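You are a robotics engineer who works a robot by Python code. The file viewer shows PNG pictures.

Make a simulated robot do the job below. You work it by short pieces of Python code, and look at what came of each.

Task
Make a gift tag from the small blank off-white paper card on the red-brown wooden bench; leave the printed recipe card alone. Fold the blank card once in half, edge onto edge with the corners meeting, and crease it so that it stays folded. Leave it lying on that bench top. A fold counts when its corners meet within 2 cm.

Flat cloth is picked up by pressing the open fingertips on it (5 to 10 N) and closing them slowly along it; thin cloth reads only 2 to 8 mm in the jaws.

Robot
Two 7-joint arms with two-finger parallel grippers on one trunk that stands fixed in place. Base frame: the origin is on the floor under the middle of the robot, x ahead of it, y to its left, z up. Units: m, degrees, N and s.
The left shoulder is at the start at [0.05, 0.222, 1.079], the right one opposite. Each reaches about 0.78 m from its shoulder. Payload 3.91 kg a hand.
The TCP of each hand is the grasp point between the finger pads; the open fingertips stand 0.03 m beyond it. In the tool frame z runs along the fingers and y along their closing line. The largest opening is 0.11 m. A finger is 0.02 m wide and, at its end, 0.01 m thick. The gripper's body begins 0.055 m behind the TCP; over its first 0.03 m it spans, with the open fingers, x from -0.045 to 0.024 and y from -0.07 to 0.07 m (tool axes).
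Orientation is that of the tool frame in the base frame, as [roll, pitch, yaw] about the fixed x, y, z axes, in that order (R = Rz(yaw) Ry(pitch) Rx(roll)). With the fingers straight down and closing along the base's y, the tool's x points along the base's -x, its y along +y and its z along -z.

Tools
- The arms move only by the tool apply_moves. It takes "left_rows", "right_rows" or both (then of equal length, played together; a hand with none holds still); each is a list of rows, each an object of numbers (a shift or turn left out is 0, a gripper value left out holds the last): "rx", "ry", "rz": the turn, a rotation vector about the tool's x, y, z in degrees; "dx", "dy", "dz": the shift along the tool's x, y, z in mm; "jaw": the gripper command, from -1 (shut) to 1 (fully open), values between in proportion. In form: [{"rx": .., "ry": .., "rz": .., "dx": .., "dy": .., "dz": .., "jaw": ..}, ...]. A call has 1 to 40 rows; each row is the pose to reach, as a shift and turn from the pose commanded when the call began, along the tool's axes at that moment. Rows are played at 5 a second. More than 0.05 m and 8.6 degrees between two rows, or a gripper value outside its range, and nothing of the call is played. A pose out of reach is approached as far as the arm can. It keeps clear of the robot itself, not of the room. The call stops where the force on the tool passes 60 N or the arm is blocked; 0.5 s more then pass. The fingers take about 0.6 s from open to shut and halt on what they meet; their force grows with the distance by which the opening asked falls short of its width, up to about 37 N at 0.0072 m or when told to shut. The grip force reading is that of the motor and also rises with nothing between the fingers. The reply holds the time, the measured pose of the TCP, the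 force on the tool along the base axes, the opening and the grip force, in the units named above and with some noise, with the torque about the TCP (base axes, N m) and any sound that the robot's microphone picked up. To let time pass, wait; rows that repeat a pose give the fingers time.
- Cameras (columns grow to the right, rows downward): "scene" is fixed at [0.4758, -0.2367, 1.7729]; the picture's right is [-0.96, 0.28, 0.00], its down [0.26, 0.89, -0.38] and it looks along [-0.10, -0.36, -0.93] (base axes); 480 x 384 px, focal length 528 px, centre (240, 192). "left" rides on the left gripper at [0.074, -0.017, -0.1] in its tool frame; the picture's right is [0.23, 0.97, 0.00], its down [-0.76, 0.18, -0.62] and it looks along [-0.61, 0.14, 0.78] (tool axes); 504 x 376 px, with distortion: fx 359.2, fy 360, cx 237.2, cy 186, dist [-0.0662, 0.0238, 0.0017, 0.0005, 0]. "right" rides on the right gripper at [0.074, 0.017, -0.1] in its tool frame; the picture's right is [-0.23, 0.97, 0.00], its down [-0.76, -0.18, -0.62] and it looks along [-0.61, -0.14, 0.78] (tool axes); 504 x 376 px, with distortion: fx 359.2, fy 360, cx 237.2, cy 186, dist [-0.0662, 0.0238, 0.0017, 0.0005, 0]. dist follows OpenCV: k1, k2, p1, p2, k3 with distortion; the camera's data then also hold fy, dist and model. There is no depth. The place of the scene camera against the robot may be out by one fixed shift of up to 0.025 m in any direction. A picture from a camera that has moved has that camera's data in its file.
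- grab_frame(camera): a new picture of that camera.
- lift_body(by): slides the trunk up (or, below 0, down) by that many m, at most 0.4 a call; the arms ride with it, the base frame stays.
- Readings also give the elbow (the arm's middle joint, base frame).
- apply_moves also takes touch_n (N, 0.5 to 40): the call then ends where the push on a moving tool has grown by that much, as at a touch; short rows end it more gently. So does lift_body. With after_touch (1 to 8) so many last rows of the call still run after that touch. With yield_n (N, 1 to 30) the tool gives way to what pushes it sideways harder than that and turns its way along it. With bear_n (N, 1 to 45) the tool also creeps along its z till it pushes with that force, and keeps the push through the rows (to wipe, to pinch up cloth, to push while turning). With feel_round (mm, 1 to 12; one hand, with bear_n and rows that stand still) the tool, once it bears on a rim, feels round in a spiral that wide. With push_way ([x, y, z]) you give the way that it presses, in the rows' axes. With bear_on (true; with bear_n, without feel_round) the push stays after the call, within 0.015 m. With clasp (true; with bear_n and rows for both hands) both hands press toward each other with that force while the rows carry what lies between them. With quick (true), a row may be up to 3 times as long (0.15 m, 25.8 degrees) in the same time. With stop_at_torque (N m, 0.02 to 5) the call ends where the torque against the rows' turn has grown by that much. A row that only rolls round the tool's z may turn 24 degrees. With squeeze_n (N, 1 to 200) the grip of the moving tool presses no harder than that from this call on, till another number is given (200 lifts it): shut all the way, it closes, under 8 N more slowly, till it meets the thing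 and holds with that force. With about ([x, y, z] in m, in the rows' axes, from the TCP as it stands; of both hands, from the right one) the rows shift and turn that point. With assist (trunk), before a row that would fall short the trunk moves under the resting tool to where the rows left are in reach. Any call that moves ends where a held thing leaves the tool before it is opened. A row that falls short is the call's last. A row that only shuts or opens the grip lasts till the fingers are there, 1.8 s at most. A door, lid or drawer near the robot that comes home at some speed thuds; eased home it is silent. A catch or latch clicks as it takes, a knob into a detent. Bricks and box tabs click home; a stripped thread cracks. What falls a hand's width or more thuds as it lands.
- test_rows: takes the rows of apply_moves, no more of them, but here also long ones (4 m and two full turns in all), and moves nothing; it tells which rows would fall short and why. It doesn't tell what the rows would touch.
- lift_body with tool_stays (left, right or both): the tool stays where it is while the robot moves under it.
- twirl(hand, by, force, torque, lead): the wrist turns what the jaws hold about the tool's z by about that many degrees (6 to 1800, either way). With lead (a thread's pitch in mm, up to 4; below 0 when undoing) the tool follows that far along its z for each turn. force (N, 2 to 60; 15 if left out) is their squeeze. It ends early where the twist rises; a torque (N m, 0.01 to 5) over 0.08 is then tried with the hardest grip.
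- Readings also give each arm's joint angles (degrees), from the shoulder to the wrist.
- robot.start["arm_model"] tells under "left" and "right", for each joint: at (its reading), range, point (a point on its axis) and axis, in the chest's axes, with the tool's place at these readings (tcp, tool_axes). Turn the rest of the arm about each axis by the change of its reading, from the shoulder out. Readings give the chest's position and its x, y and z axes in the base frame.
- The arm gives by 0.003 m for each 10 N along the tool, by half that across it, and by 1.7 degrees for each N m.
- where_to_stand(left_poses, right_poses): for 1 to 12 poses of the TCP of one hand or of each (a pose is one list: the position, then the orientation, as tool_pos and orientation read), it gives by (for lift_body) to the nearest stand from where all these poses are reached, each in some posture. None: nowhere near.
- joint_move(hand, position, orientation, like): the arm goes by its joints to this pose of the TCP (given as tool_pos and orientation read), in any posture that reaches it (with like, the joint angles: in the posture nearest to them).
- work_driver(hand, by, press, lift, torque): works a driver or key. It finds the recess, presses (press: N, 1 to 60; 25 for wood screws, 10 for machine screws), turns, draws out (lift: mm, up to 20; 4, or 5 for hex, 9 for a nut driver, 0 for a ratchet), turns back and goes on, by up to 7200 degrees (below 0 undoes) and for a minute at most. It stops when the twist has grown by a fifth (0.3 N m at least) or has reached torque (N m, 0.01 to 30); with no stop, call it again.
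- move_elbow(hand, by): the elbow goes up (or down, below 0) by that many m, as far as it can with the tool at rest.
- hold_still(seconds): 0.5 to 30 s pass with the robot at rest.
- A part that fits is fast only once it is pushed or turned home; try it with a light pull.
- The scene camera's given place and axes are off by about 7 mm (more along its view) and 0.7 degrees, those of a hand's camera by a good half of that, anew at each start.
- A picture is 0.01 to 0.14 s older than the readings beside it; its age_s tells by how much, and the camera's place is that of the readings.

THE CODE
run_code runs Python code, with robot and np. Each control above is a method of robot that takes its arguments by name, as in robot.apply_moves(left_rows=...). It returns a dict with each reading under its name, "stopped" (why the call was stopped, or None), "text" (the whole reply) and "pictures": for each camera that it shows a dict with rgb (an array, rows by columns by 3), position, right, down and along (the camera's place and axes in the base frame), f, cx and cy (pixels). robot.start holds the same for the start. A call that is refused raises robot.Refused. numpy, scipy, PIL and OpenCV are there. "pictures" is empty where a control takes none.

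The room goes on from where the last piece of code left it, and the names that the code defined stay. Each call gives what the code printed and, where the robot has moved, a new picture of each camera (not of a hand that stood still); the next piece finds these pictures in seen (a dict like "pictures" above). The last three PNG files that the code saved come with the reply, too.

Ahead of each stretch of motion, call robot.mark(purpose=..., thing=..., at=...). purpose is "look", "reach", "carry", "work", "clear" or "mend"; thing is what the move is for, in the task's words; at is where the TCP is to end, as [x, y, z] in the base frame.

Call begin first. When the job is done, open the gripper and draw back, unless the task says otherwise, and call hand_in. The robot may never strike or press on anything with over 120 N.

Request:
begin()

```text
The code runs in /workdir/runs/start0.
clock: 0.0
left_tool_pos: [0.4603, -0.003, 1.0499]
left_orientation: [-179.9, 0.0, 180.0]
left_wrist_force: [0.2, 0.2, -0.7]
left_moment: [-0.02, 0.01, 0.0]
left_gripper_width: 0.1099
left_grasp_force: 0.0
left_joint angles: [109.6, 8.7, -87.3, 73.0, -72.9, 100.9, -113.7]
left_elbow: [0.3283, 0.2483, 1.1764]
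right_tool_pos: [0.3715, -0.387, 1.0583]
right_orientation: [-180.0, -0.1, 179.9]
right_wrist_force: [-0.5, -0.3, 0.6]
right_moment: [0.01, 0.0, -0.01]
right_gripper_width: 0.1102
right_grasp_force: 0.1
right_joint angles: [-14.6, 116.4, 28.5, 102.2, -62.4, 95.5, -156.5]
right_elbow: [0.1033, -0.4817, 1.2121]
trunk travel left (down, up): [-0.321, 0.162]
chest position: [0.0007, 0.0007, 1.078]
chest axes: [[1.0, 0.0, 0.0], [0.0, 1.0, 0.0], [0.0, 0.0, 1.0]]
at 0 s; pictures: scene, right, left
```

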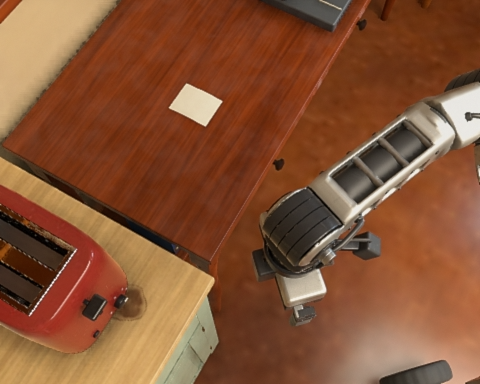

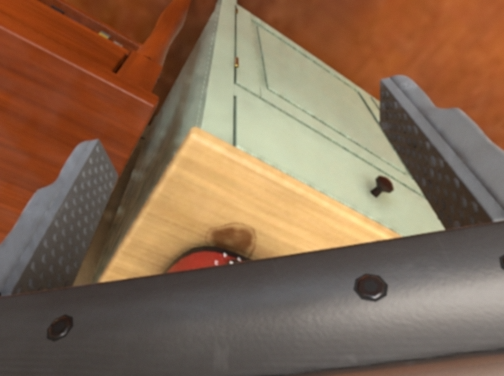

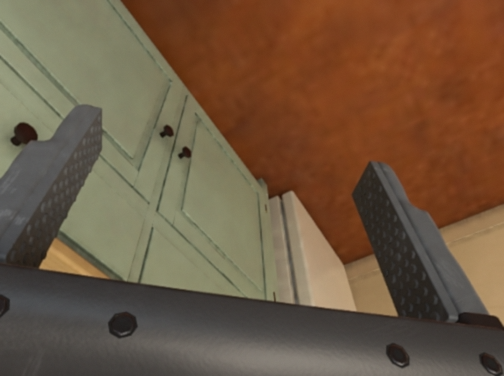

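```python
from PIL import Image
import cv2, pprint
S=robot.start
print(S.keys())
for k,v in S['pictures'].items():
    print(k,{a:b for a,b in v.items() if a!='rgb'})
pprint.pprint(S['arm_model'])
def up(rgb,name,s=3,box=None):
    im=Image.fromarray(np.asarray(rgb).astype(np.uint8))
    if box: im=im.crop(box)
    im=im.resize((int(im.width*s),int(im.height*s)),Image.BICUBIC); im.save(name)
up(S['pictures']['scene']['rgb'],'a.png',3)
up(S['pictures']['scene']['rgb'],'b.png',10,(150,65,250,145))
up(S['pictures']['right']['rgb'],'c.png',2.5)
```

```text
dict_keys(['stopped', 'text', 'clock', 'left_tool_pos', 'left_orientation', 'left_wrist_force', 'left_moment', 'left_gripper_width', 'left_grasp_force', 'left_joint angles', 'left_elbow', 'right_tool_pos', 'right_orientation', 'right_wrist_force', 'right_moment', 'right_gripper_width', 'right_grasp_force', 'right_joint angles', 'right_elbow', 'trunk travel left (down, up)', 'chest position', 'chest axes', 'pictures', 'arm_model'])
scene {'position': array([ 0.4758, -0.2367,  1.7729]), 'right': array([-0.9611,  0.2763,  0.    ]), 'down': array([ 0.2559,  0.8902, -0.3769]), 'along': array([-0.1041, -0.3622, -0.9263]), 'f': 527.5, 'cx': 240.0, 'cy': 192.0, 'age_s': 0.047}
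right {'position': array([ 0.3001, -0.3678,  1.1567]), 'right': array([2.270e-01, 9.739e-01, 5.000e-04]), 'down': array([ 0.7616, -0.1778,  0.6231]), 'along': array([ 0.607 , -0.141 , -0.7822]), 'f': 359.2, 'cx': 237.2, 'cy': 186.0, 'fy': 360.0, 'dist': array([-0.0662,  0.0238,  0.0017,  0.0005,  0.    ]), 'model': 'radial', 'age_s': 0.019}
left {'position': array([ 0.3874, -0.0194,  1.149 ]), 'right': array([-2.277e-01,  9.737e-01,  3.000e-04]), 'down': array([0.7617, 0.1779, 0.6231]), 'along': array([ 0.6066,  0.1422, -0.7821]), 'f': 359.2, 'cx': 237.2, 'cy': 186.0, 'fy': 360.0, 'dist': array([-0.0662,  0.0238,  0.0017,  0.0005,  0.    ]), 'model': 'radial', 'age_s': 0.05}
{'left': {'at': [109.6, 8.73, -87.26, 72.95, -72.88, 100.89, -113.66],
          'axis': [[0.0, -1.0, 0.0],
                   [-0.3355, 0.0, 0.942],
                   [-0.9311, -0.1517, -0.3316],
                   [0.342, -0.0473, -0.9385],
                   [-0.3941, 0.8994, -0.1889],
                   [0.9159, 0.4013, -0.0001],
                   [0.0001, 0.0001, 1.0]],
          'point': [[0.05, 0.1578, 0.0],
                    [0.05, 0.2222, 0.0],
                    [0.1331, 0.2358, 0.0296],
                    [0.3296, 0.2476, 0.1006],
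                    [0.383, 0.1734, 0.1238],
                    [0.4602, -0.0027, 0.1608],
                    [0.4602, -0.0027, 0.1058]],
          'range': [[-66.0, 170.0],
                    [-23.0, 147.0],
                    [-147.0, 147.0],
                    [2.0, 144.0],
                    [-164.0, 164.0],
                    [-115.0, 115.0],
                    [-172.0, 172.0]],
          'slides': [False, False, False, False, False, False, False],
          'tcp': [0.4602, -0.0027, -0.0292],
          'tool_axes': [[-1.0, 0.0, 0.0001],
                        [0.0, 1.0, -0.0001],
                        [-0.0001, -0.0001, -1.0]]},
 'right': {'at': [-14.62, 116.43, 28.48, 102.2, -62.38, 95.49, -156.45],
           'axis': [[0.0, -1.0, 0.0],
                    [-0.9676, 0.0, 0.2524],
                    [0.1124, -0.8955, 0.4307],
                    [-0.2627, 0.3913, 0.882],
                    [0.9129, 0.3967, 0.0959],
                    [-0.3985, 0.9172, 0.0001],
                    [0.0001, 0.0002, -1.0]],
           'point': [[0.05, -0.1578, 0.0],
                     [0.05, -0.2222, 0.0],
                     [0.06, -0.3022, 0.0385],
                     [0.1026, -0.4845, 0.132],
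                     [0.193, -0.4645, 0.1501],
                     [0.3718, -0.3868, 0.1688],
                     [0.3718, -0.3868, 0.1138]],
           'range': [[-66.0, 170.0],
                     [-23.0, 147.0],
                     [-147.0, 147.0],
                     [2.0, 144.0],
                     [-164.0, 164.0],
                     [-115.0, 115.0],
                     [-172.0, 172.0]],
           'slides': [False, False, False, False, False, False, False],
           'tcp': [0.3718, -0.3868, -0.0212],
           'tool_axes': [[-1.0, 0.0011, -0.0001],
                         [0.0011, 1.0, 0.0002],
                         [0.0001, 0.0002, -1.0]]}}
at 0 s; pictures: a.png, b.png, c.png
```

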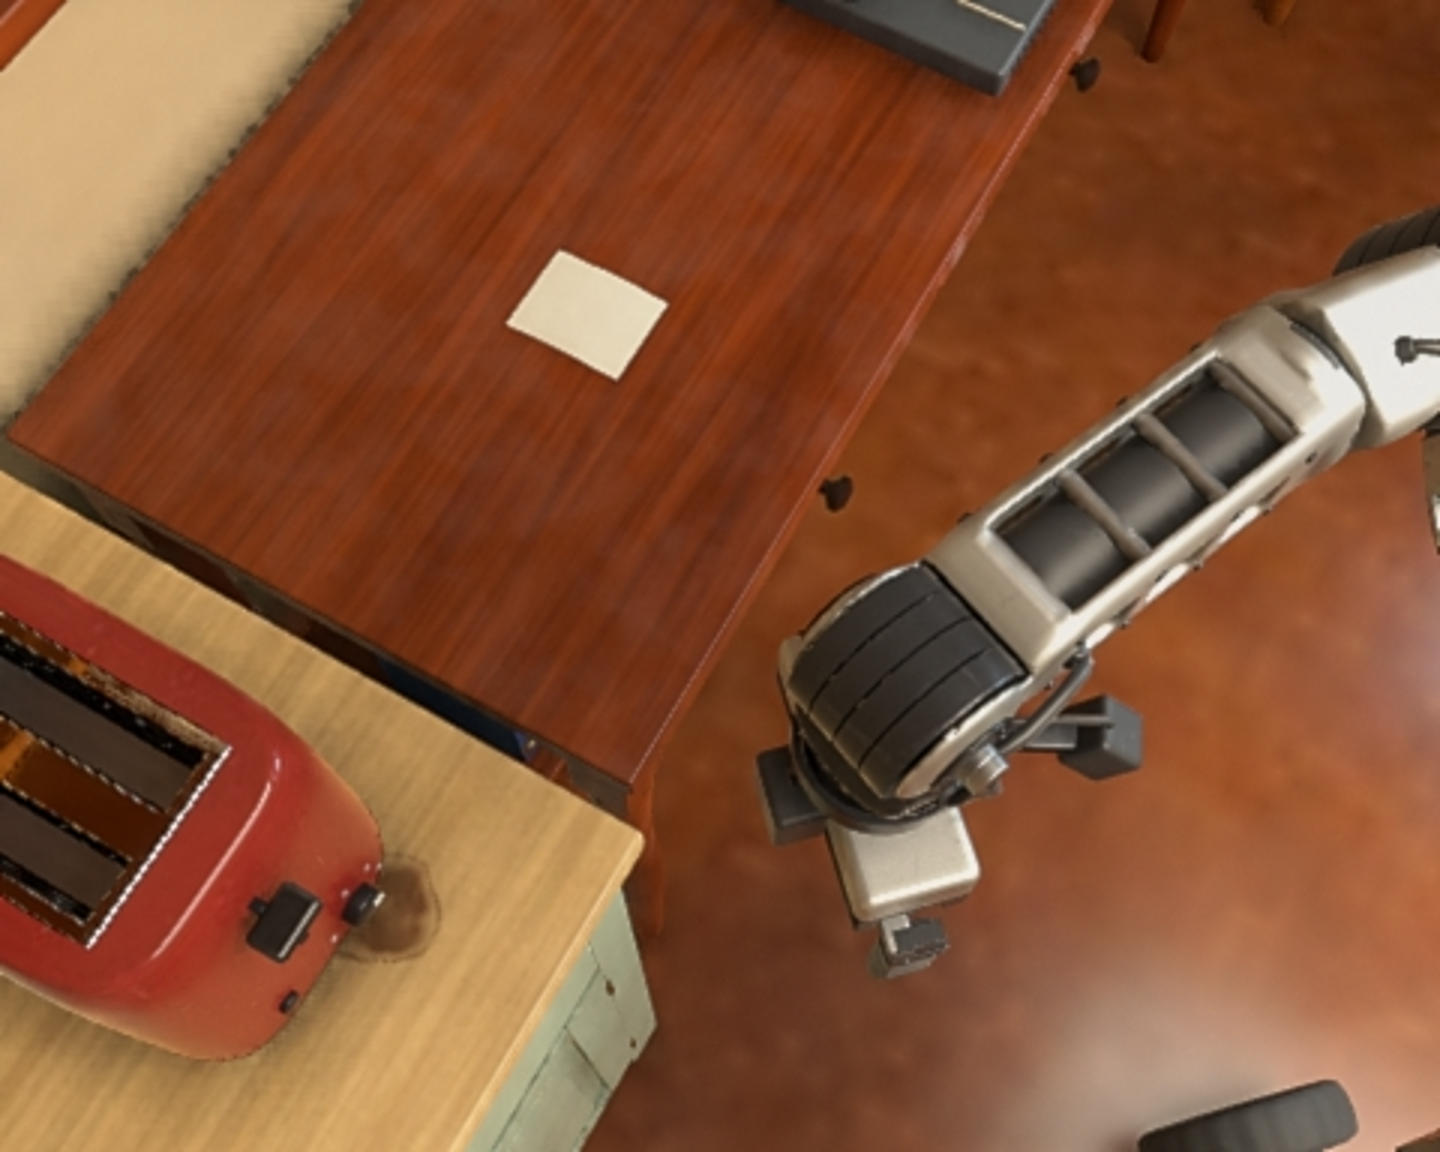

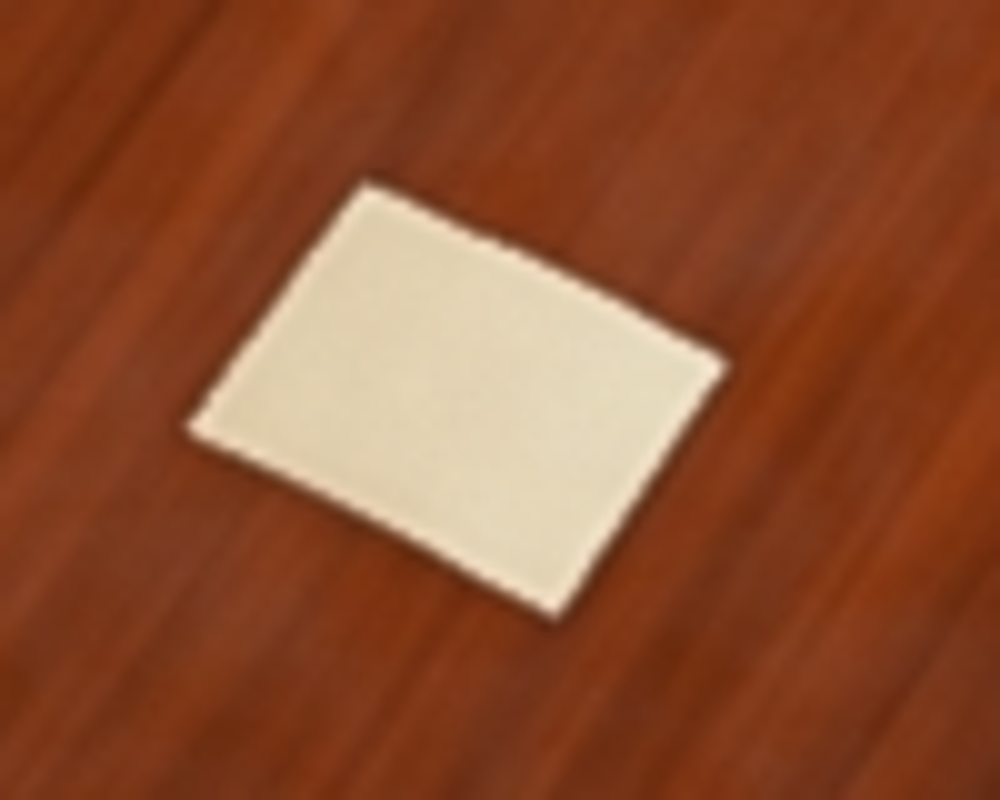

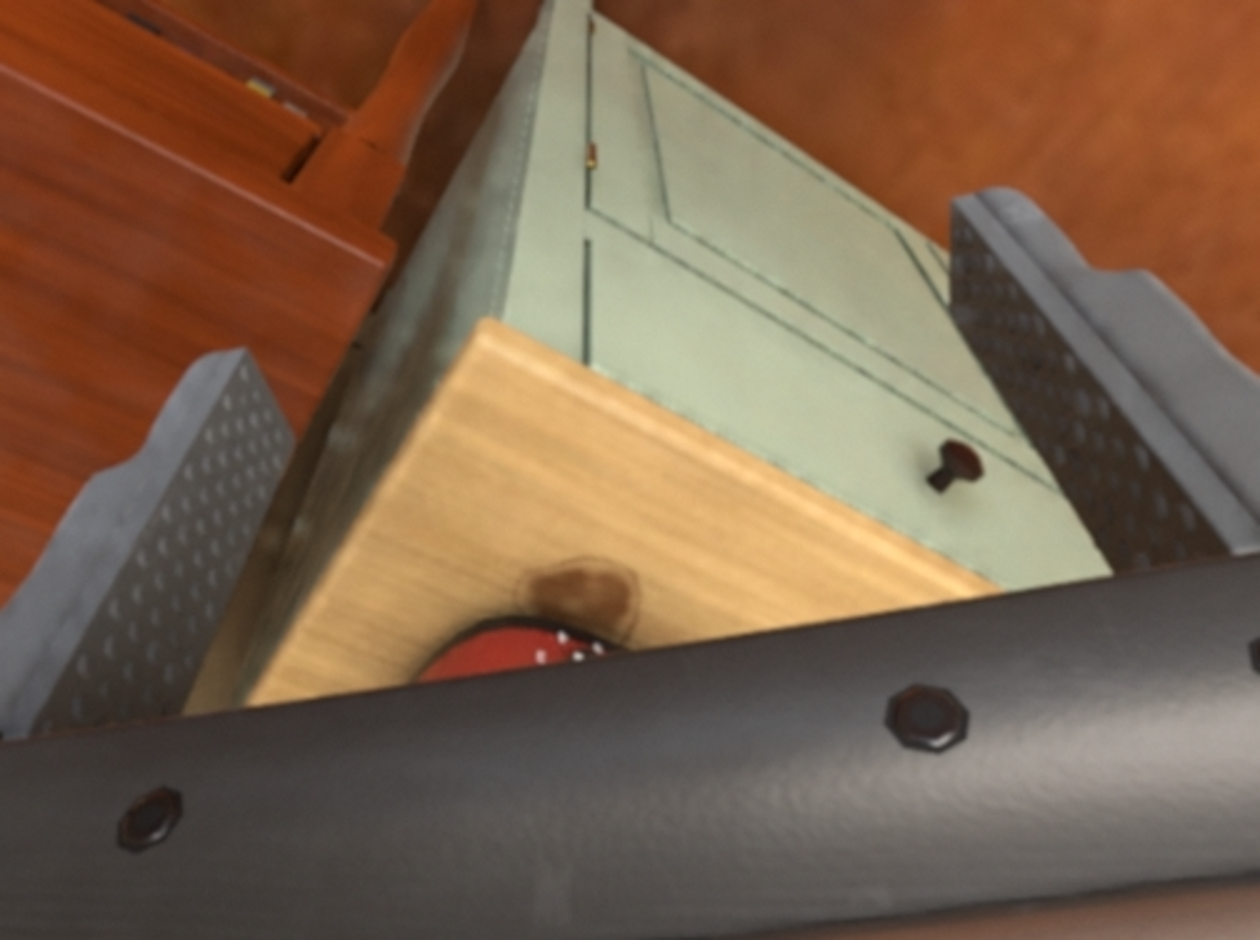

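```python
np.set_printoptions(precision=4,suppress=True)
def ray(cam,u,v):
    if 'dist' in cam:
        K=np.array([[cam['f'],0,cam['cx']],[0,cam['fy'],cam['cy']],[0,0,1]])
        p=cv2.undistortPoints(np.array([[[u,v]]],float),K,np.array(cam['dist'],float))[0,0]
    else:
        p=[(u-cam['cx'])/cam['f'],(v-cam['cy'])/cam['f']]
    d=np.array(cam['along'])+p[0]*np.array(cam['right'])+p[1]*np.array(cam['down'])
    return np.array(cam['position']),d/np.linalg.norm(d)
def onz(cam,u,v,z):
    o,d=ray(cam,u,v); return o+d*(z-o[2])/d[2]
def tri(*obs):
    A=np.zeros((3,3));b=np.zeros(3);rs=[ray(*o) for o in obs]
    for o,d in rs:
        M=np.eye(3)-np.outer(d,d);A+=M;b+=M@o
    p=np.linalg.solve(A,b)
    return p,[np.linalg.norm(np.cross(p-o,d)) for o,d in rs]
def proj(cam,P):
    P=np.atleast_2d(P)-cam['position']
    X=np.stack([P@cam['right'],P@cam['down'],P@cam['along']],1)
    K=np.array([[cam['f'],0,cam['cx']],[0,cam.get('fy',cam['f']),cam['cy']],[0,0,1]])
    return cv2.projectPoints(X,np.zeros(3),np.zeros(3),K,np.array(cam.get('dist',np.zeros(5)),float))[0][:,0]
sc=S['pictures']['scene'];rc=S['pictures']['right']
print(tri((sc,210.7,261.7),(rc,155.2,104.8)))
print(tri((sc,641/3,833/3),(rc,487/2.5,327/2.5)))
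cor=[(186.5,83.0),(222.9,101.4),(205.7,127.1),(168.6,107.9)]
for z in (0.70,0.75,0.78,0.8):
    C=np.array([onz(sc,*c,z) for c in cor]);print(z,C,[np.linalg.norm(C[i]-C[(i+1)%4]) for i in range(4)])
    print('bench',[onz(sc,u/3,v/3,z) for u,v in [(632,785),(1112,0),(8,437),(360,0),(1000,95),(785,0)]])
```

```text
(array([ 0.4585, -0.5028,  0.773 ]), [np.float64(0.0001708922741845118), np.float64(0.00017089227418460144)])
(array([ 0.4623, -0.4505,  0.8494]), [np.float64(0.00252321582927947), np.float64(0.0025232158292797127)])
0.7 [[ 0.4006 -0.9628  0.7   ]
 [ 0.3302 -0.8893  0.7   ]
 [ 0.3867 -0.8338  0.7   ]
 [ 0.4575 -0.9074  0.7   ]] [np.float64(0.10171705278833625), np.float64(0.07917486624431258), np.float64(0.10215180986010189), np.float64(0.07938071585828492)]
bench [array([ 0.4573, -0.5225,  0.7   ]), array([-0.1161, -1.0766,  0.7   ]), array([ 0.8432, -0.915 ,  0.7   ]), array([ 0.5049, -1.2552,  0.7   ]), array([ 0.0106, -1.0084,  0.7   ]), array([ 0.154 , -1.1543,  0.7   ])]
0.75 [[ 0.4041 -0.9289  0.75  ]
 [ 0.337  -0.8589  0.75  ]
 [ 0.3908 -0.806   0.75  ]
 [ 0.4583 -0.8762  0.75  ]] [np.float64(0.09697676698405172), np.float64(0.07548510642306577), np.float64(0.09739126321735321), np.float64(0.07568136289629936)]
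bench [array([ 0.4581, -0.5092,  0.75  ]), array([-0.0885, -1.0375,  0.75  ]), array([ 0.8261, -0.8834,  0.75  ]), array([ 0.5035, -1.2077,  0.75  ]), array([ 0.0323, -0.9725,  0.75  ]), array([ 0.169 , -1.1115,  0.75  ])]
0.78 [[ 0.4062 -0.9086  0.78  ]
 [ 0.3411 -0.8406  0.78  ]
 [ 0.3933 -0.7893  0.78  ]
 [ 0.4588 -0.8574  0.78  ]] [np.float64(0.09413259550148104), np.float64(0.0732712505303178), np.float64(0.09453493523170405), np.float64(0.07346175111910808)]
bench [array([ 0.4587, -0.5012,  0.78  ]), array([-0.0719, -1.014 ,  0.78  ]), array([ 0.8158, -0.8644,  0.78  ]), array([ 0.5027, -1.1792,  0.78  ]), array([ 0.0453, -0.9509,  0.78  ]), array([ 0.1779, -1.0858,  0.78  ])]
0.8 [[ 0.4076 -0.8951  0.8   ]
 [ 0.3438 -0.8285  0.8   ]
 [ 0.395  -0.7781  0.8   ]
 [ 0.4592 -0.8449  0.8   ]] [np.float64(0.09223648117976732), np.float64(0.07179534660181913), np.float64(0.09263071657460452), np.float64(0.07198200993431399)]
bench [array([ 0.459 , -0.4959,  0.8   ]), array([-0.0609, -0.9984,  0.8   ]), array([ 0.8089, -0.8518,  0.8   ]), array([ 0.5022, -1.1602,  0.8   ]), array([ 0.054 , -0.9365,  0.8   ]), array([ 0.1839, -1.0687,  0.8   ])]
at 0 s; pictures: none, as the robot has not moved
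```

```python
from scipy.spatial.transform import Rotation as Ro, Slerp
ZT=0.773
O=np.array([0.4585,-0.503,0]);A=np.array([-0.719,-0.695,0]);B=np.array([0.695,-0.719,0]);Z=np.array([0,0,1.])
def ab(p): d=np.array(p)-O; return np.array([d@A,d@B,d[...,2]]).T
def P(a,b,z): return O+a*A+b*B+z*Z
def Rt(az,tilt):
    # tool y along azimuth az (outward), fingers lean outward by tilt
    u=np.array([np.cos(np.radians(az)),np.sin(np.radians(az)),0]);t=np.radians(tilt)
    z=u*np.sin(t)-Z*np.cos(t); y=u*np.cos(t)+Z*np.sin(t); x=np.cross(y,z)
    return np.stack([x,y,z],1)
def eul(R): return Ro.from_matrix(R).as_euler('xyz',degrees=True)
def pose(r): return np.array(r['right_tool_pos']),Ro.from_euler('xyz',r['right_orientation'],degrees=True).as_matrix()
def rows_of(p0,R0,pl):
    out=[]
    for q in pl:
        d=R0.T@(q[0]-p0)*1000; rv=Ro.from_matrix(R0.T@q[1]).as_rotvec(degrees=True)
        r=dict(dx=float(d[0]),dy=float(d[1]),dz=float(d[2]),rx=float(rv[0]),ry=float(rv[1]),rz=float(rv[2]))
        if len(q)>2 and q[2] is not None: r['jaw']=float(q[2])
        out.append(r)
    return out
def ease(n): 
    t=np.arange(1,n+1)/n; return 0.5*t+0.5*(3*t**2-2*t**3)
def seg(p0,R0,p1,R1,n,j0=None,j1=None):
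    sl=Slerp([0,1],Ro.from_matrix([R0,R1]))
    return [(p0+(p1-p0)*s,sl(min(s,1)).as_matrix(),None if j1 is None else j0+(j1-j0)*min(s,1)) for s in ease(n)]
C=np.array([onz(sc,*c,ZT) for c in cor]);print(ab(C),C.mean(0))
print(Rt(-52,36))
tip=P(0.285,0.187,ZT)
p0,R0=pose(S)
for az,t in [(-46,38),(-55,35),(-55,38),(-60,35)]:
    R=Rt(az,t);p=tip-0.03*R[:,2]
    print(az,t,p,robot.where_to_stand(right_poses=[list(p)+list(eul(R))])['text'])
    print(robot.test_rows(right_rows=rows_of(p0,R0,seg(p0,R0,p+0.06*Z,R,26)+[(p,R)]))['text'])
for b in (0.06,0.07,0.08,0.09):
    R=Rt(-46,0);p=P(0.16,b,ZT+0.03)
    print(b,robot.where_to_stand(right_poses=[list(p)+list(eul(R))])['text'])
```

```text
[[0.3232 0.2584 0.773 ]
 [0.3227 0.1636 0.773 ]
 [0.2489 0.1629 0.773 ]
 [0.2492 0.2581 0.773 ]] [ 0.3993 -0.8533  0.773 ]
[[ 0.788   0.4981  0.3619]
 [ 0.6157 -0.6375 -0.4632]
 [-0.      0.5878 -0.809 ]]
-46 38 [ 0.3707 -0.8222  0.7966] by: None
every row is in reach
-55 35 [ 0.3737 -0.8214  0.7976] by: None
every row is in reach
-55 38 [ 0.373  -0.8204  0.7966] by: None
every row is in reach
-60 35 [ 0.3749 -0.8206  0.7976] by: None
every row is in reach
0.06 by: -0.1
0.07 by: None
0.08 by: None
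0.09 by: None
at 0 s; pictures: scene
```

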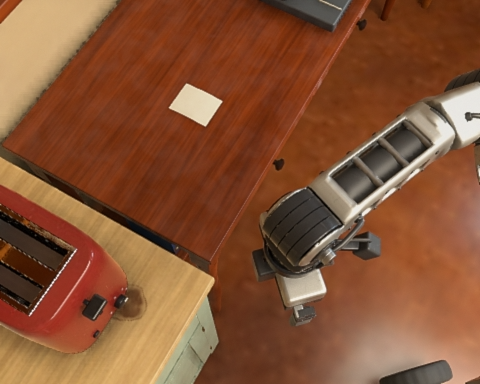

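```python
M=S['arm_model']['right']
def fk(q):
    T=np.eye(4);pts=[]
    for i in range(7):
        ax=np.array(M['axis'][i]);pt=np.array(M['point'][i]);pts.append((T@np.r_[pt,1])[:3])
        R=Ro.from_rotvec(ax/np.linalg.norm(ax)*np.radians(q[i]-M['at'][i])).as_matrix()
        Ti=np.eye(4);Ti[:3,:3]=R;Ti[:3,3]=pt-R@pt;T=T@Ti
    return (T@np.r_[M['tcp'],1])[:3],T[:3,:3]@np.array(M['tool_axes']).T,pts
for e in (2,10,15,20,25,30,35,40,50):
    q=list(M['at']);q[3]=e;_,_,pts=fk(q);print(e,np.linalg.norm(pts[5]-pts[1]))
R=Rt(-52,38);p=tip-0.03*R[:,2]
base=[(p0+(p-p0)*0.5+0.03*Z,Slerp([0,1],Ro.from_matrix([R0,R]))(0.5).as_matrix()),(p+0.06*Z,R),(p,R)]
for a in (0.12,0.16):
  for b in (0.06,0.07,0.08,0.09,0.10,0.11):
    print(a,b,robot.test_rows(right_rows=rows_of(p0,R0,base+[(P(a,b,ZT+0.03),Rt(-46,0))]))['text'])
```

```text
2 0.5862994011189606
10 0.586942593545923
15 0.5858924917131358
20 0.5837274097336478
25 0.5804514723134634
30 0.5760709205491998
35 0.5705941001598819
40 0.5640314457579727
50 0.5477006960409619
0.12 0.06 every row is in reach
0.12 0.07 every row is in reach
0.12 0.08 every row is in reach
0.12 0.09 every row is in reach
0.12 0.1 right hand would fall short: row 4 (row 4: the arm is stretched; short by 0.014 m and 3.0 degrees; the last pose is in reach with the trunk moved by -0.05 m; with assist the robot looks for a place from which the rows are in reach)
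0.12 0.11 right hand would fall short: row 4 (row 4: the arm is stretched; short by 0.046 m and 12.0 degrees; no clear posture reaches the last pose from here; it does with the tool turned by [-22.0, -21.0, 0.0] degrees about the base axes; with assist the robot looks for a place from which the rows are in reach)
0.16 0.06 every row is in reach
0.16 0.07 every row is in reach
0.16 0.08 every row is in reach
0.16 0.09 every row is in reach
0.16 0.1 right hand would fall short: row 4 (row 4: joint 4 at its end (1 is at the shoulder); short by 0.022 m and 6.0 degrees; no clear posture reaches the last pose from here; it does with the tool turned by [-1.0, -30.0, 0.0] degrees about the base axes; with assist the robot looks for a place from which the rows are in reach)
0.16 0.11 right hand would fall short: row 4 (row 4: the arm is stretched; short by 0.049 m and 17.0 degrees; no clear posture reaches the last pose from here; it does with the tool turned by [-22.0, -21.0, 0.0] degrees about the base axes; with assist the robot looks for a place from which the rows are in reach)
at 0 s; pictures: scene
```

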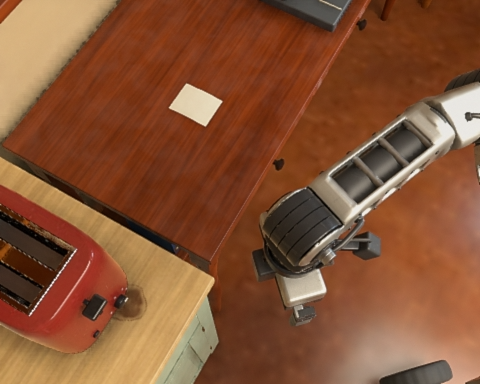

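```python
def brief(r):
    print({k:r[k] for k in ['stopped','clock','right_tool_pos','right_orientation','right_wrist_force','right_moment','right_gripper_width','right_grasp_force','right_joint angles','right_elbow','chest position']})
Rd=Rt(-52,38);ph=tip-0.03*Rd[:,2]+0.06*Z
robot.mark(purpose="reach",thing="blank paper card",at=[float(x) for x in ph])
r=robot.lift_body(by=-0.08);brief(r)
p0,R0=pose(r)
rows=rows_of(p0,R0,seg(p0,R0,ph,Rd,23,1,-1))
t=robot.test_rows(right_rows=rows)['text'];print(t)
if 'every row' in t:
    r=robot.apply_moves(right_rows=rows);print(r['text'])
```

```text
{'stopped': None, 'clock': 1.5, 'right_tool_pos': [0.3716, -0.3865, 0.9785], 'right_orientation': [-180.0, 0.0, -180.0], 'right_wrist_force': [0.0, -0.3, -0.2], 'right_moment': [0.03, 0.0, -0.02], 'right_gripper_width': 0.1102, 'right_grasp_force': 0.0, 'right_joint angles': [-14.6, 116.4, 28.5, 102.3, -62.5, 95.5, -156.4], 'right_elbow': [0.1004, -0.4862, 1.1342], 'chest position': [0.001, 0.0002, 0.9997]}
every row is in reach
clock: 6.7
left_tool_pos: [0.4596, -0.0026, 0.969]
left_orientation: [-179.9, 0.0, 180.0]
left_wrist_force: [-0.2, 0.2, -0.3]
left_moment: [-0.01, 0.03, 0.01]
left_gripper_width: 0.1099
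left_grasp_force: 0.0
left_joint angles: [109.5, 8.7, -87.2, 73.0, -73.0, 100.9, -113.6]
left_elbow: [0.3313, 0.246, 1.0997]
right_tool_pos: [0.3714, -0.8228, 0.8555]
right_orientation: [142.2, 0.1, 37.9]
right_wrist_force: [0.2, -0.2, -0.3]
right_moment: [-0.01, 0.03, -0.02]
right_gripper_width: 0.0001
right_grasp_force: 28.6
right_joint angles: [44.2, 71.1, 1.4, 38.7, -137.9, 67.5, -88.3]
right_elbow: [0.1343, -0.5068, 0.944]
right joints allow a turn about the tool's z of: [270.0, -90.0]
trunk travel left (down, up): [-0.241, 0.242]
chest position: [-0.0001, -0.0006, 0.9984]
chest axes: [[1.0, 0.0, 0.0], [0.0, 1.0, 0.0], [0.0, 0.0, 1.0]]
at 7 s; pictures: scene, right, left
```

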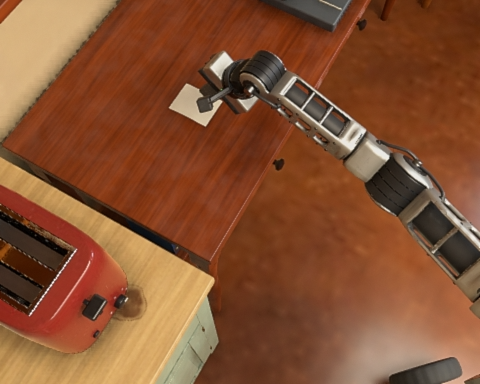

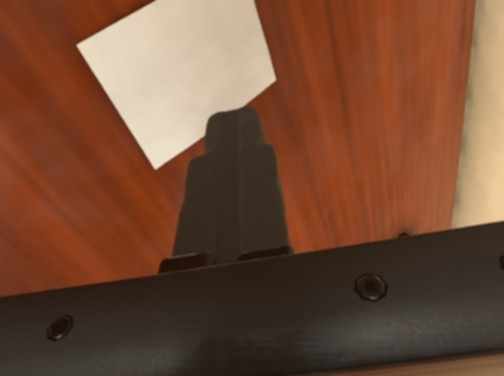

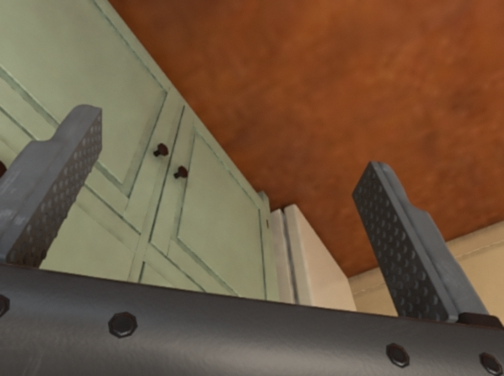

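```python
h1=seen['right'];up(h1['rgb'],'a.png',3)
px=[(156,169.5),(76.5,45),(276.5,80)]
for z in (0.765,0.773,0.78):
    Q=np.array([onz(h1,*c,z) for c in px]);print(z,ab(Q),np.linalg.norm(Q[0]-Q[1]),np.linalg.norm(Q[0]-Q[2]))
for c,d in zip(px,[cor[1],cor[2],cor[0]]): print(tri((h1,*c),(sc,*d)))
p,R=pose(r)
print(proj(h1,[p+R@np.array(v) for v in [(0.01,-0.01,0.03),(0.01,0,0.03),(0.01,0.01,0.03)]]))
```

```text
0.765 [[0.3171 0.1632 0.765 ]
 [0.2392 0.1616 0.765 ]
 [0.3155 0.263  0.765 ]] 0.0779888890042862 0.09979933677971237
0.773 [[0.3121 0.1617 0.773 ]
 [0.2376 0.1602 0.773 ]
 [0.3105 0.257  0.773 ]] 0.07449945325465367 0.09533404206921058
0.78 [[0.3077 0.1604 0.78  ]
 [0.2362 0.1589 0.78  ]
 [0.3062 0.2518 0.78  ]] 0.07144619697372522 0.0914269091975217
(array([ 0.3381, -0.8534,  0.7511]), [np.float64(0.00412598847051024), np.float64(0.004125988470510199)])
(array([ 0.3977, -0.7731,  0.8099]), [np.float64(0.0019206291686800962), np.float64(0.0019206291686800821)])
(array([ 0.4099, -0.915 ,  0.7655]), [np.float64(0.005475823315440543), np.float64(0.005475823315440691)])
[[211.1097 122.2806]
 [235.1812 117.2341]
 [259.7186 112.1396]]
at 7 s; pictures: a.png
```

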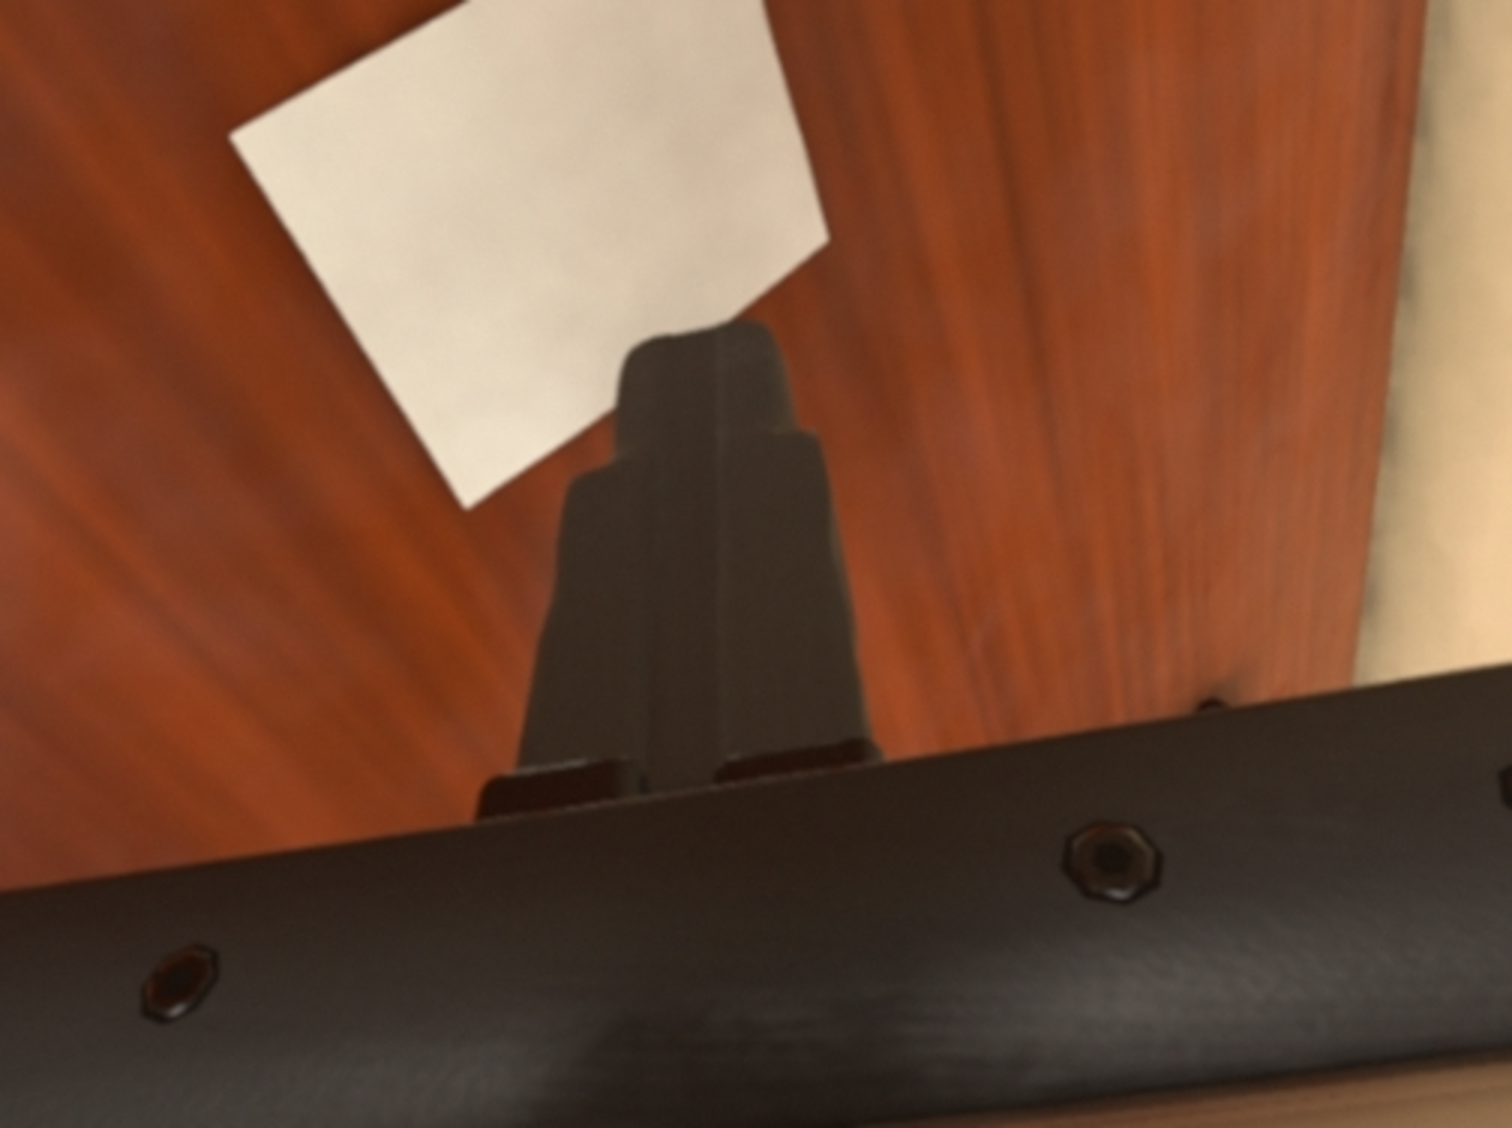

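```python
p0,R0=pose(r)
tip=P(0.279,0.189,ZT);pc=tip-0.03*Rd[:,2]+0.005*Z
robot.mark(purpose="reach",thing="blank paper card",at=[float(x) for x in pc])
pl=[(p0+(pc+0.012*Z-p0)*s,Rd) for s in np.linspace(0,1,10)[1:]]+[(pc+(0.012-0.0012*k)*Z,Rd) for k in range(1,24)]
r=robot.apply_moves(right_rows=rows_of(p0,R0,pl),touch_n=2.0);print(r['text'])
p,R=pose(r);print(ab(p+R@np.array([0,-0.01,0.03])))
```

```text
clock: 10.2
left_tool_pos: [0.4596, -0.0026, 0.9689]
left_orientation: [-179.9, 0.0, 180.0]
left_wrist_force: [0.5, 0.5, -0.1]
left_moment: [0.0, -0.01, 0.03]
left_gripper_width: 0.1099
left_grasp_force: 0.0
left_joint angles: [109.5, 8.7, -87.2, 73.0, -73.0, 100.9, -113.6]
left_elbow: [0.3313, 0.246, 1.0997]
right_tool_pos: [0.377, -0.8167, 0.8102]
right_orientation: [141.7, 0.0, 37.9]
right_wrist_force: [0.3, 0.2, 1.7]
right_moment: [0.03, 0.0, -0.03]
right_gripper_width: 0.0001
right_grasp_force: 29.1
right_joint angles: [35.1, 69.0, 3.8, 39.4, -135.1, 61.7, -85.9]
right_elbow: [0.1258, -0.5007, 0.924]
right joints allow a turn about the tool's z of: [270.0, -90.0]
trunk travel left (down, up): [-0.241, 0.242]
chest position: [-0.0001, -0.0005, 0.9984]
chest axes: [[1.0, 0.0, 0.0], [0.0, 1.0, -0.0001], [0.0, 0.0001, 1.0]]
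stopped in row 15 (right hand): the force on the tool changed by as much as was asked; the commanded pose now lies on the row's line, as far along as the tool got
[0.2778 0.1796 0.7805]
at 10 s; pictures: scene, right
```

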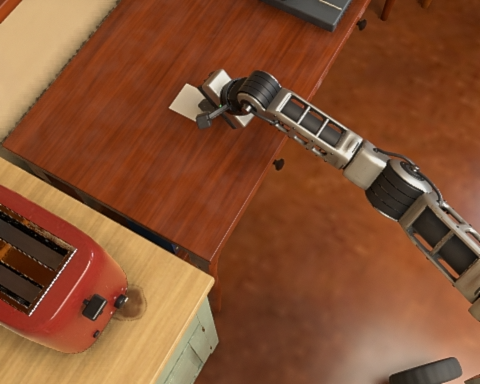

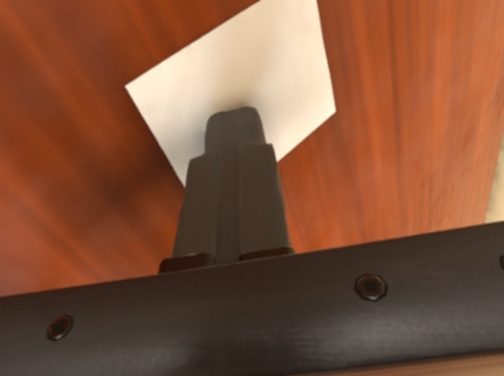

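```python
h2=seen['right'];up(h2['rgb'],'a.png',3)
for c,d in [((76.5,45),(124.5,86.5)),((276.5,80),(336,111.5))]:
    q=tri((h1,*c),(h2,*d));print(q,ab(q[0]),ab(onz(h2,*d,0.78)))
ZT=0.780
print(ab(np.array([onz(sc,*c,ZT) for c in cor])))
print('edge',ab(np.array([onz(sc,u/3,v/3,ZT) for u,v in [(632,785),(1112,0),(820,478),(740,610)]])))
print('edge hand',ab(np.array([onz(rc,u/2.5,v/2.5,ZT) for u,v in [(388,264),(0,66),(200,168)]])))
```

```text
(array([ 0.399 , -0.778 ,  0.7925]), [np.float64(0.00026904667512935715), np.float64(0.0002690466751294299)]) [0.2339 0.1564 0.7925] [0.2383 0.1592 0.78  ]
(array([ 0.4123, -0.8863,  0.7908]), [np.float64(0.0002752034388687395), np.float64(0.0002752034388687157)]) [0.2996 0.2435 0.7908] [0.3099 0.2544 0.78  ]
[[0.3196 0.2553 0.78  ]
 [0.3191 0.1612 0.78  ]
 [0.2458 0.1605 0.78  ]
 [0.2461 0.2551 0.78  ]]
edge [[-0.0014 -0.0012  0.78  ]
 [ 0.7365 -0.0012  0.78  ]
 [ 0.2509 -0.0014  0.78  ]
 [ 0.1379 -0.0018  0.78  ]]
edge hand [[-0.0003 -0.0031  0.78  ]
 [ 0.1724  0.0011  0.78  ]
 [ 0.0882 -0.0009  0.78  ]]
at 10 s; pictures: a.png
```

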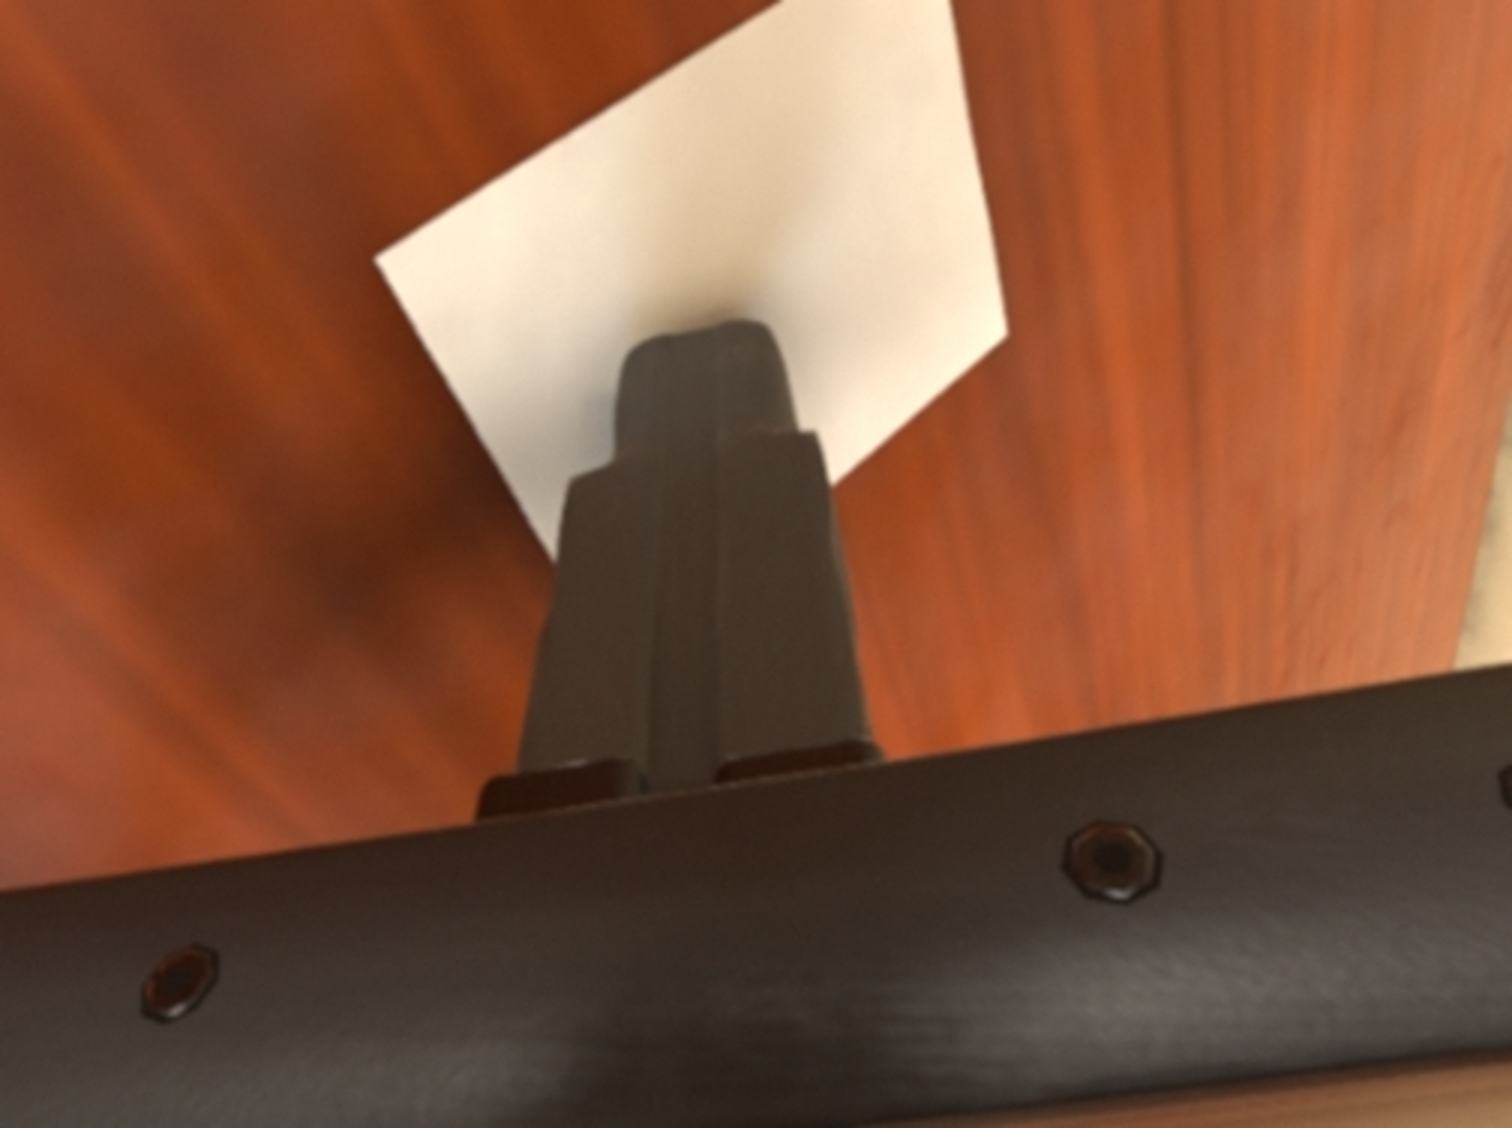

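```python
p0,R0=pose(r)
e=np.array([0,-0.009,0.03]);c0=p0+R0@e
c1=c0-0.105*A-0.130*B
pl=[]
for s in ease(24):
    R=Rt(-52,38.3-26*s);pl.append((c0+(c1-c0)*s-R@e,R))
rows=rows_of(p0,R0,pl)
t=robot.test_rows(right_rows=rows)['text'];print(t)
if 'every row' in t:
    robot.mark(purpose="carry",thing="blank paper card",at=[float(x) for x in pl[-1][0]])
    r=robot.apply_moves(right_rows=rows,bear_n=4,push_way=[float(x) for x in R0.T@(-Z)]);print(r['text'][r['text'].find('right_tool_pos'):])
    p,R=pose(r);print(ab(p+R@np.array([0,-0.01,0.03])))
```

```text
every row is in reach
right_tool_pos: [0.3727, -0.6618, 0.8119]
right_orientation: [168.0, -0.2, 38.1]
right_wrist_force: [-0.8, -0.4, 0.3]
right_moment: [0.02, 0.02, -0.01]
right_gripper_width: 0.0001
right_grasp_force: 28.5
right_joint angles: [19.4, 72.4, 5.9, 69.0, -121.6, 96.4, -62.0]
right_elbow: [0.0984, -0.5052, 0.9221]
right joints allow a turn about the tool's z of: [250.0, -110.0]
trunk travel left (down, up): [-0.241, 0.242]
chest position: [-0.0001, -0.0006, 0.9984]
chest axes: [[1.0, 0.0, 0.0], [0.0, 1.0, 0.0], [0.0, 0.0, 1.0]]
[0.1716 0.051  0.7805]
at 15 s; pictures: scene, right
```

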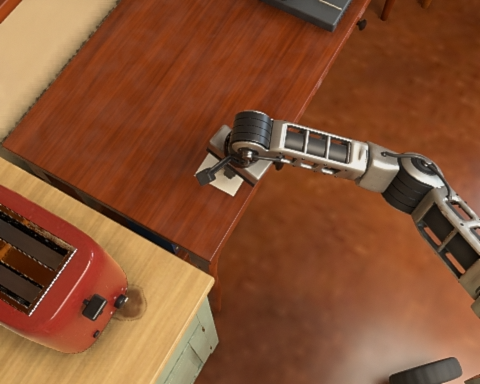

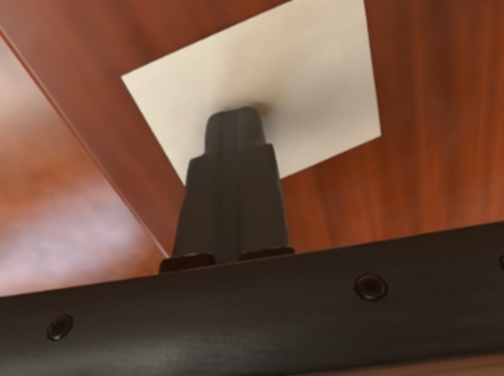

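```python
h3=seen['right'];s3=seen['scene'];r3=r
up(h3['rgb'],'a.png',3);up(s3['rgb'],'b.png',10,(180,125,280,215))
print(ab(np.array([onz(h3,*c,ZT) for c in [(121,76.5),(381,135),(292,0),(363,0),(185,187),(281,179)]])))
print('edge',ab(np.array([onz(h3,*c,ZT) for c in [(0,33),(165,257)]])))
```

```text
[[0.1324 0.0306 0.78  ]
 [0.2032 0.1249 0.78  ]
 [0.1313 0.0978 0.78  ]
 [0.1409 0.1239 0.78  ]
 [0.188  0.0312 0.78  ]
 [0.2048 0.0734 0.78  ]]
edge [[0.1041 0.0027 0.78  ]
 [0.2233 0.0039 0.78  ]]
at 15 s; pictures: a.png, b.png
```

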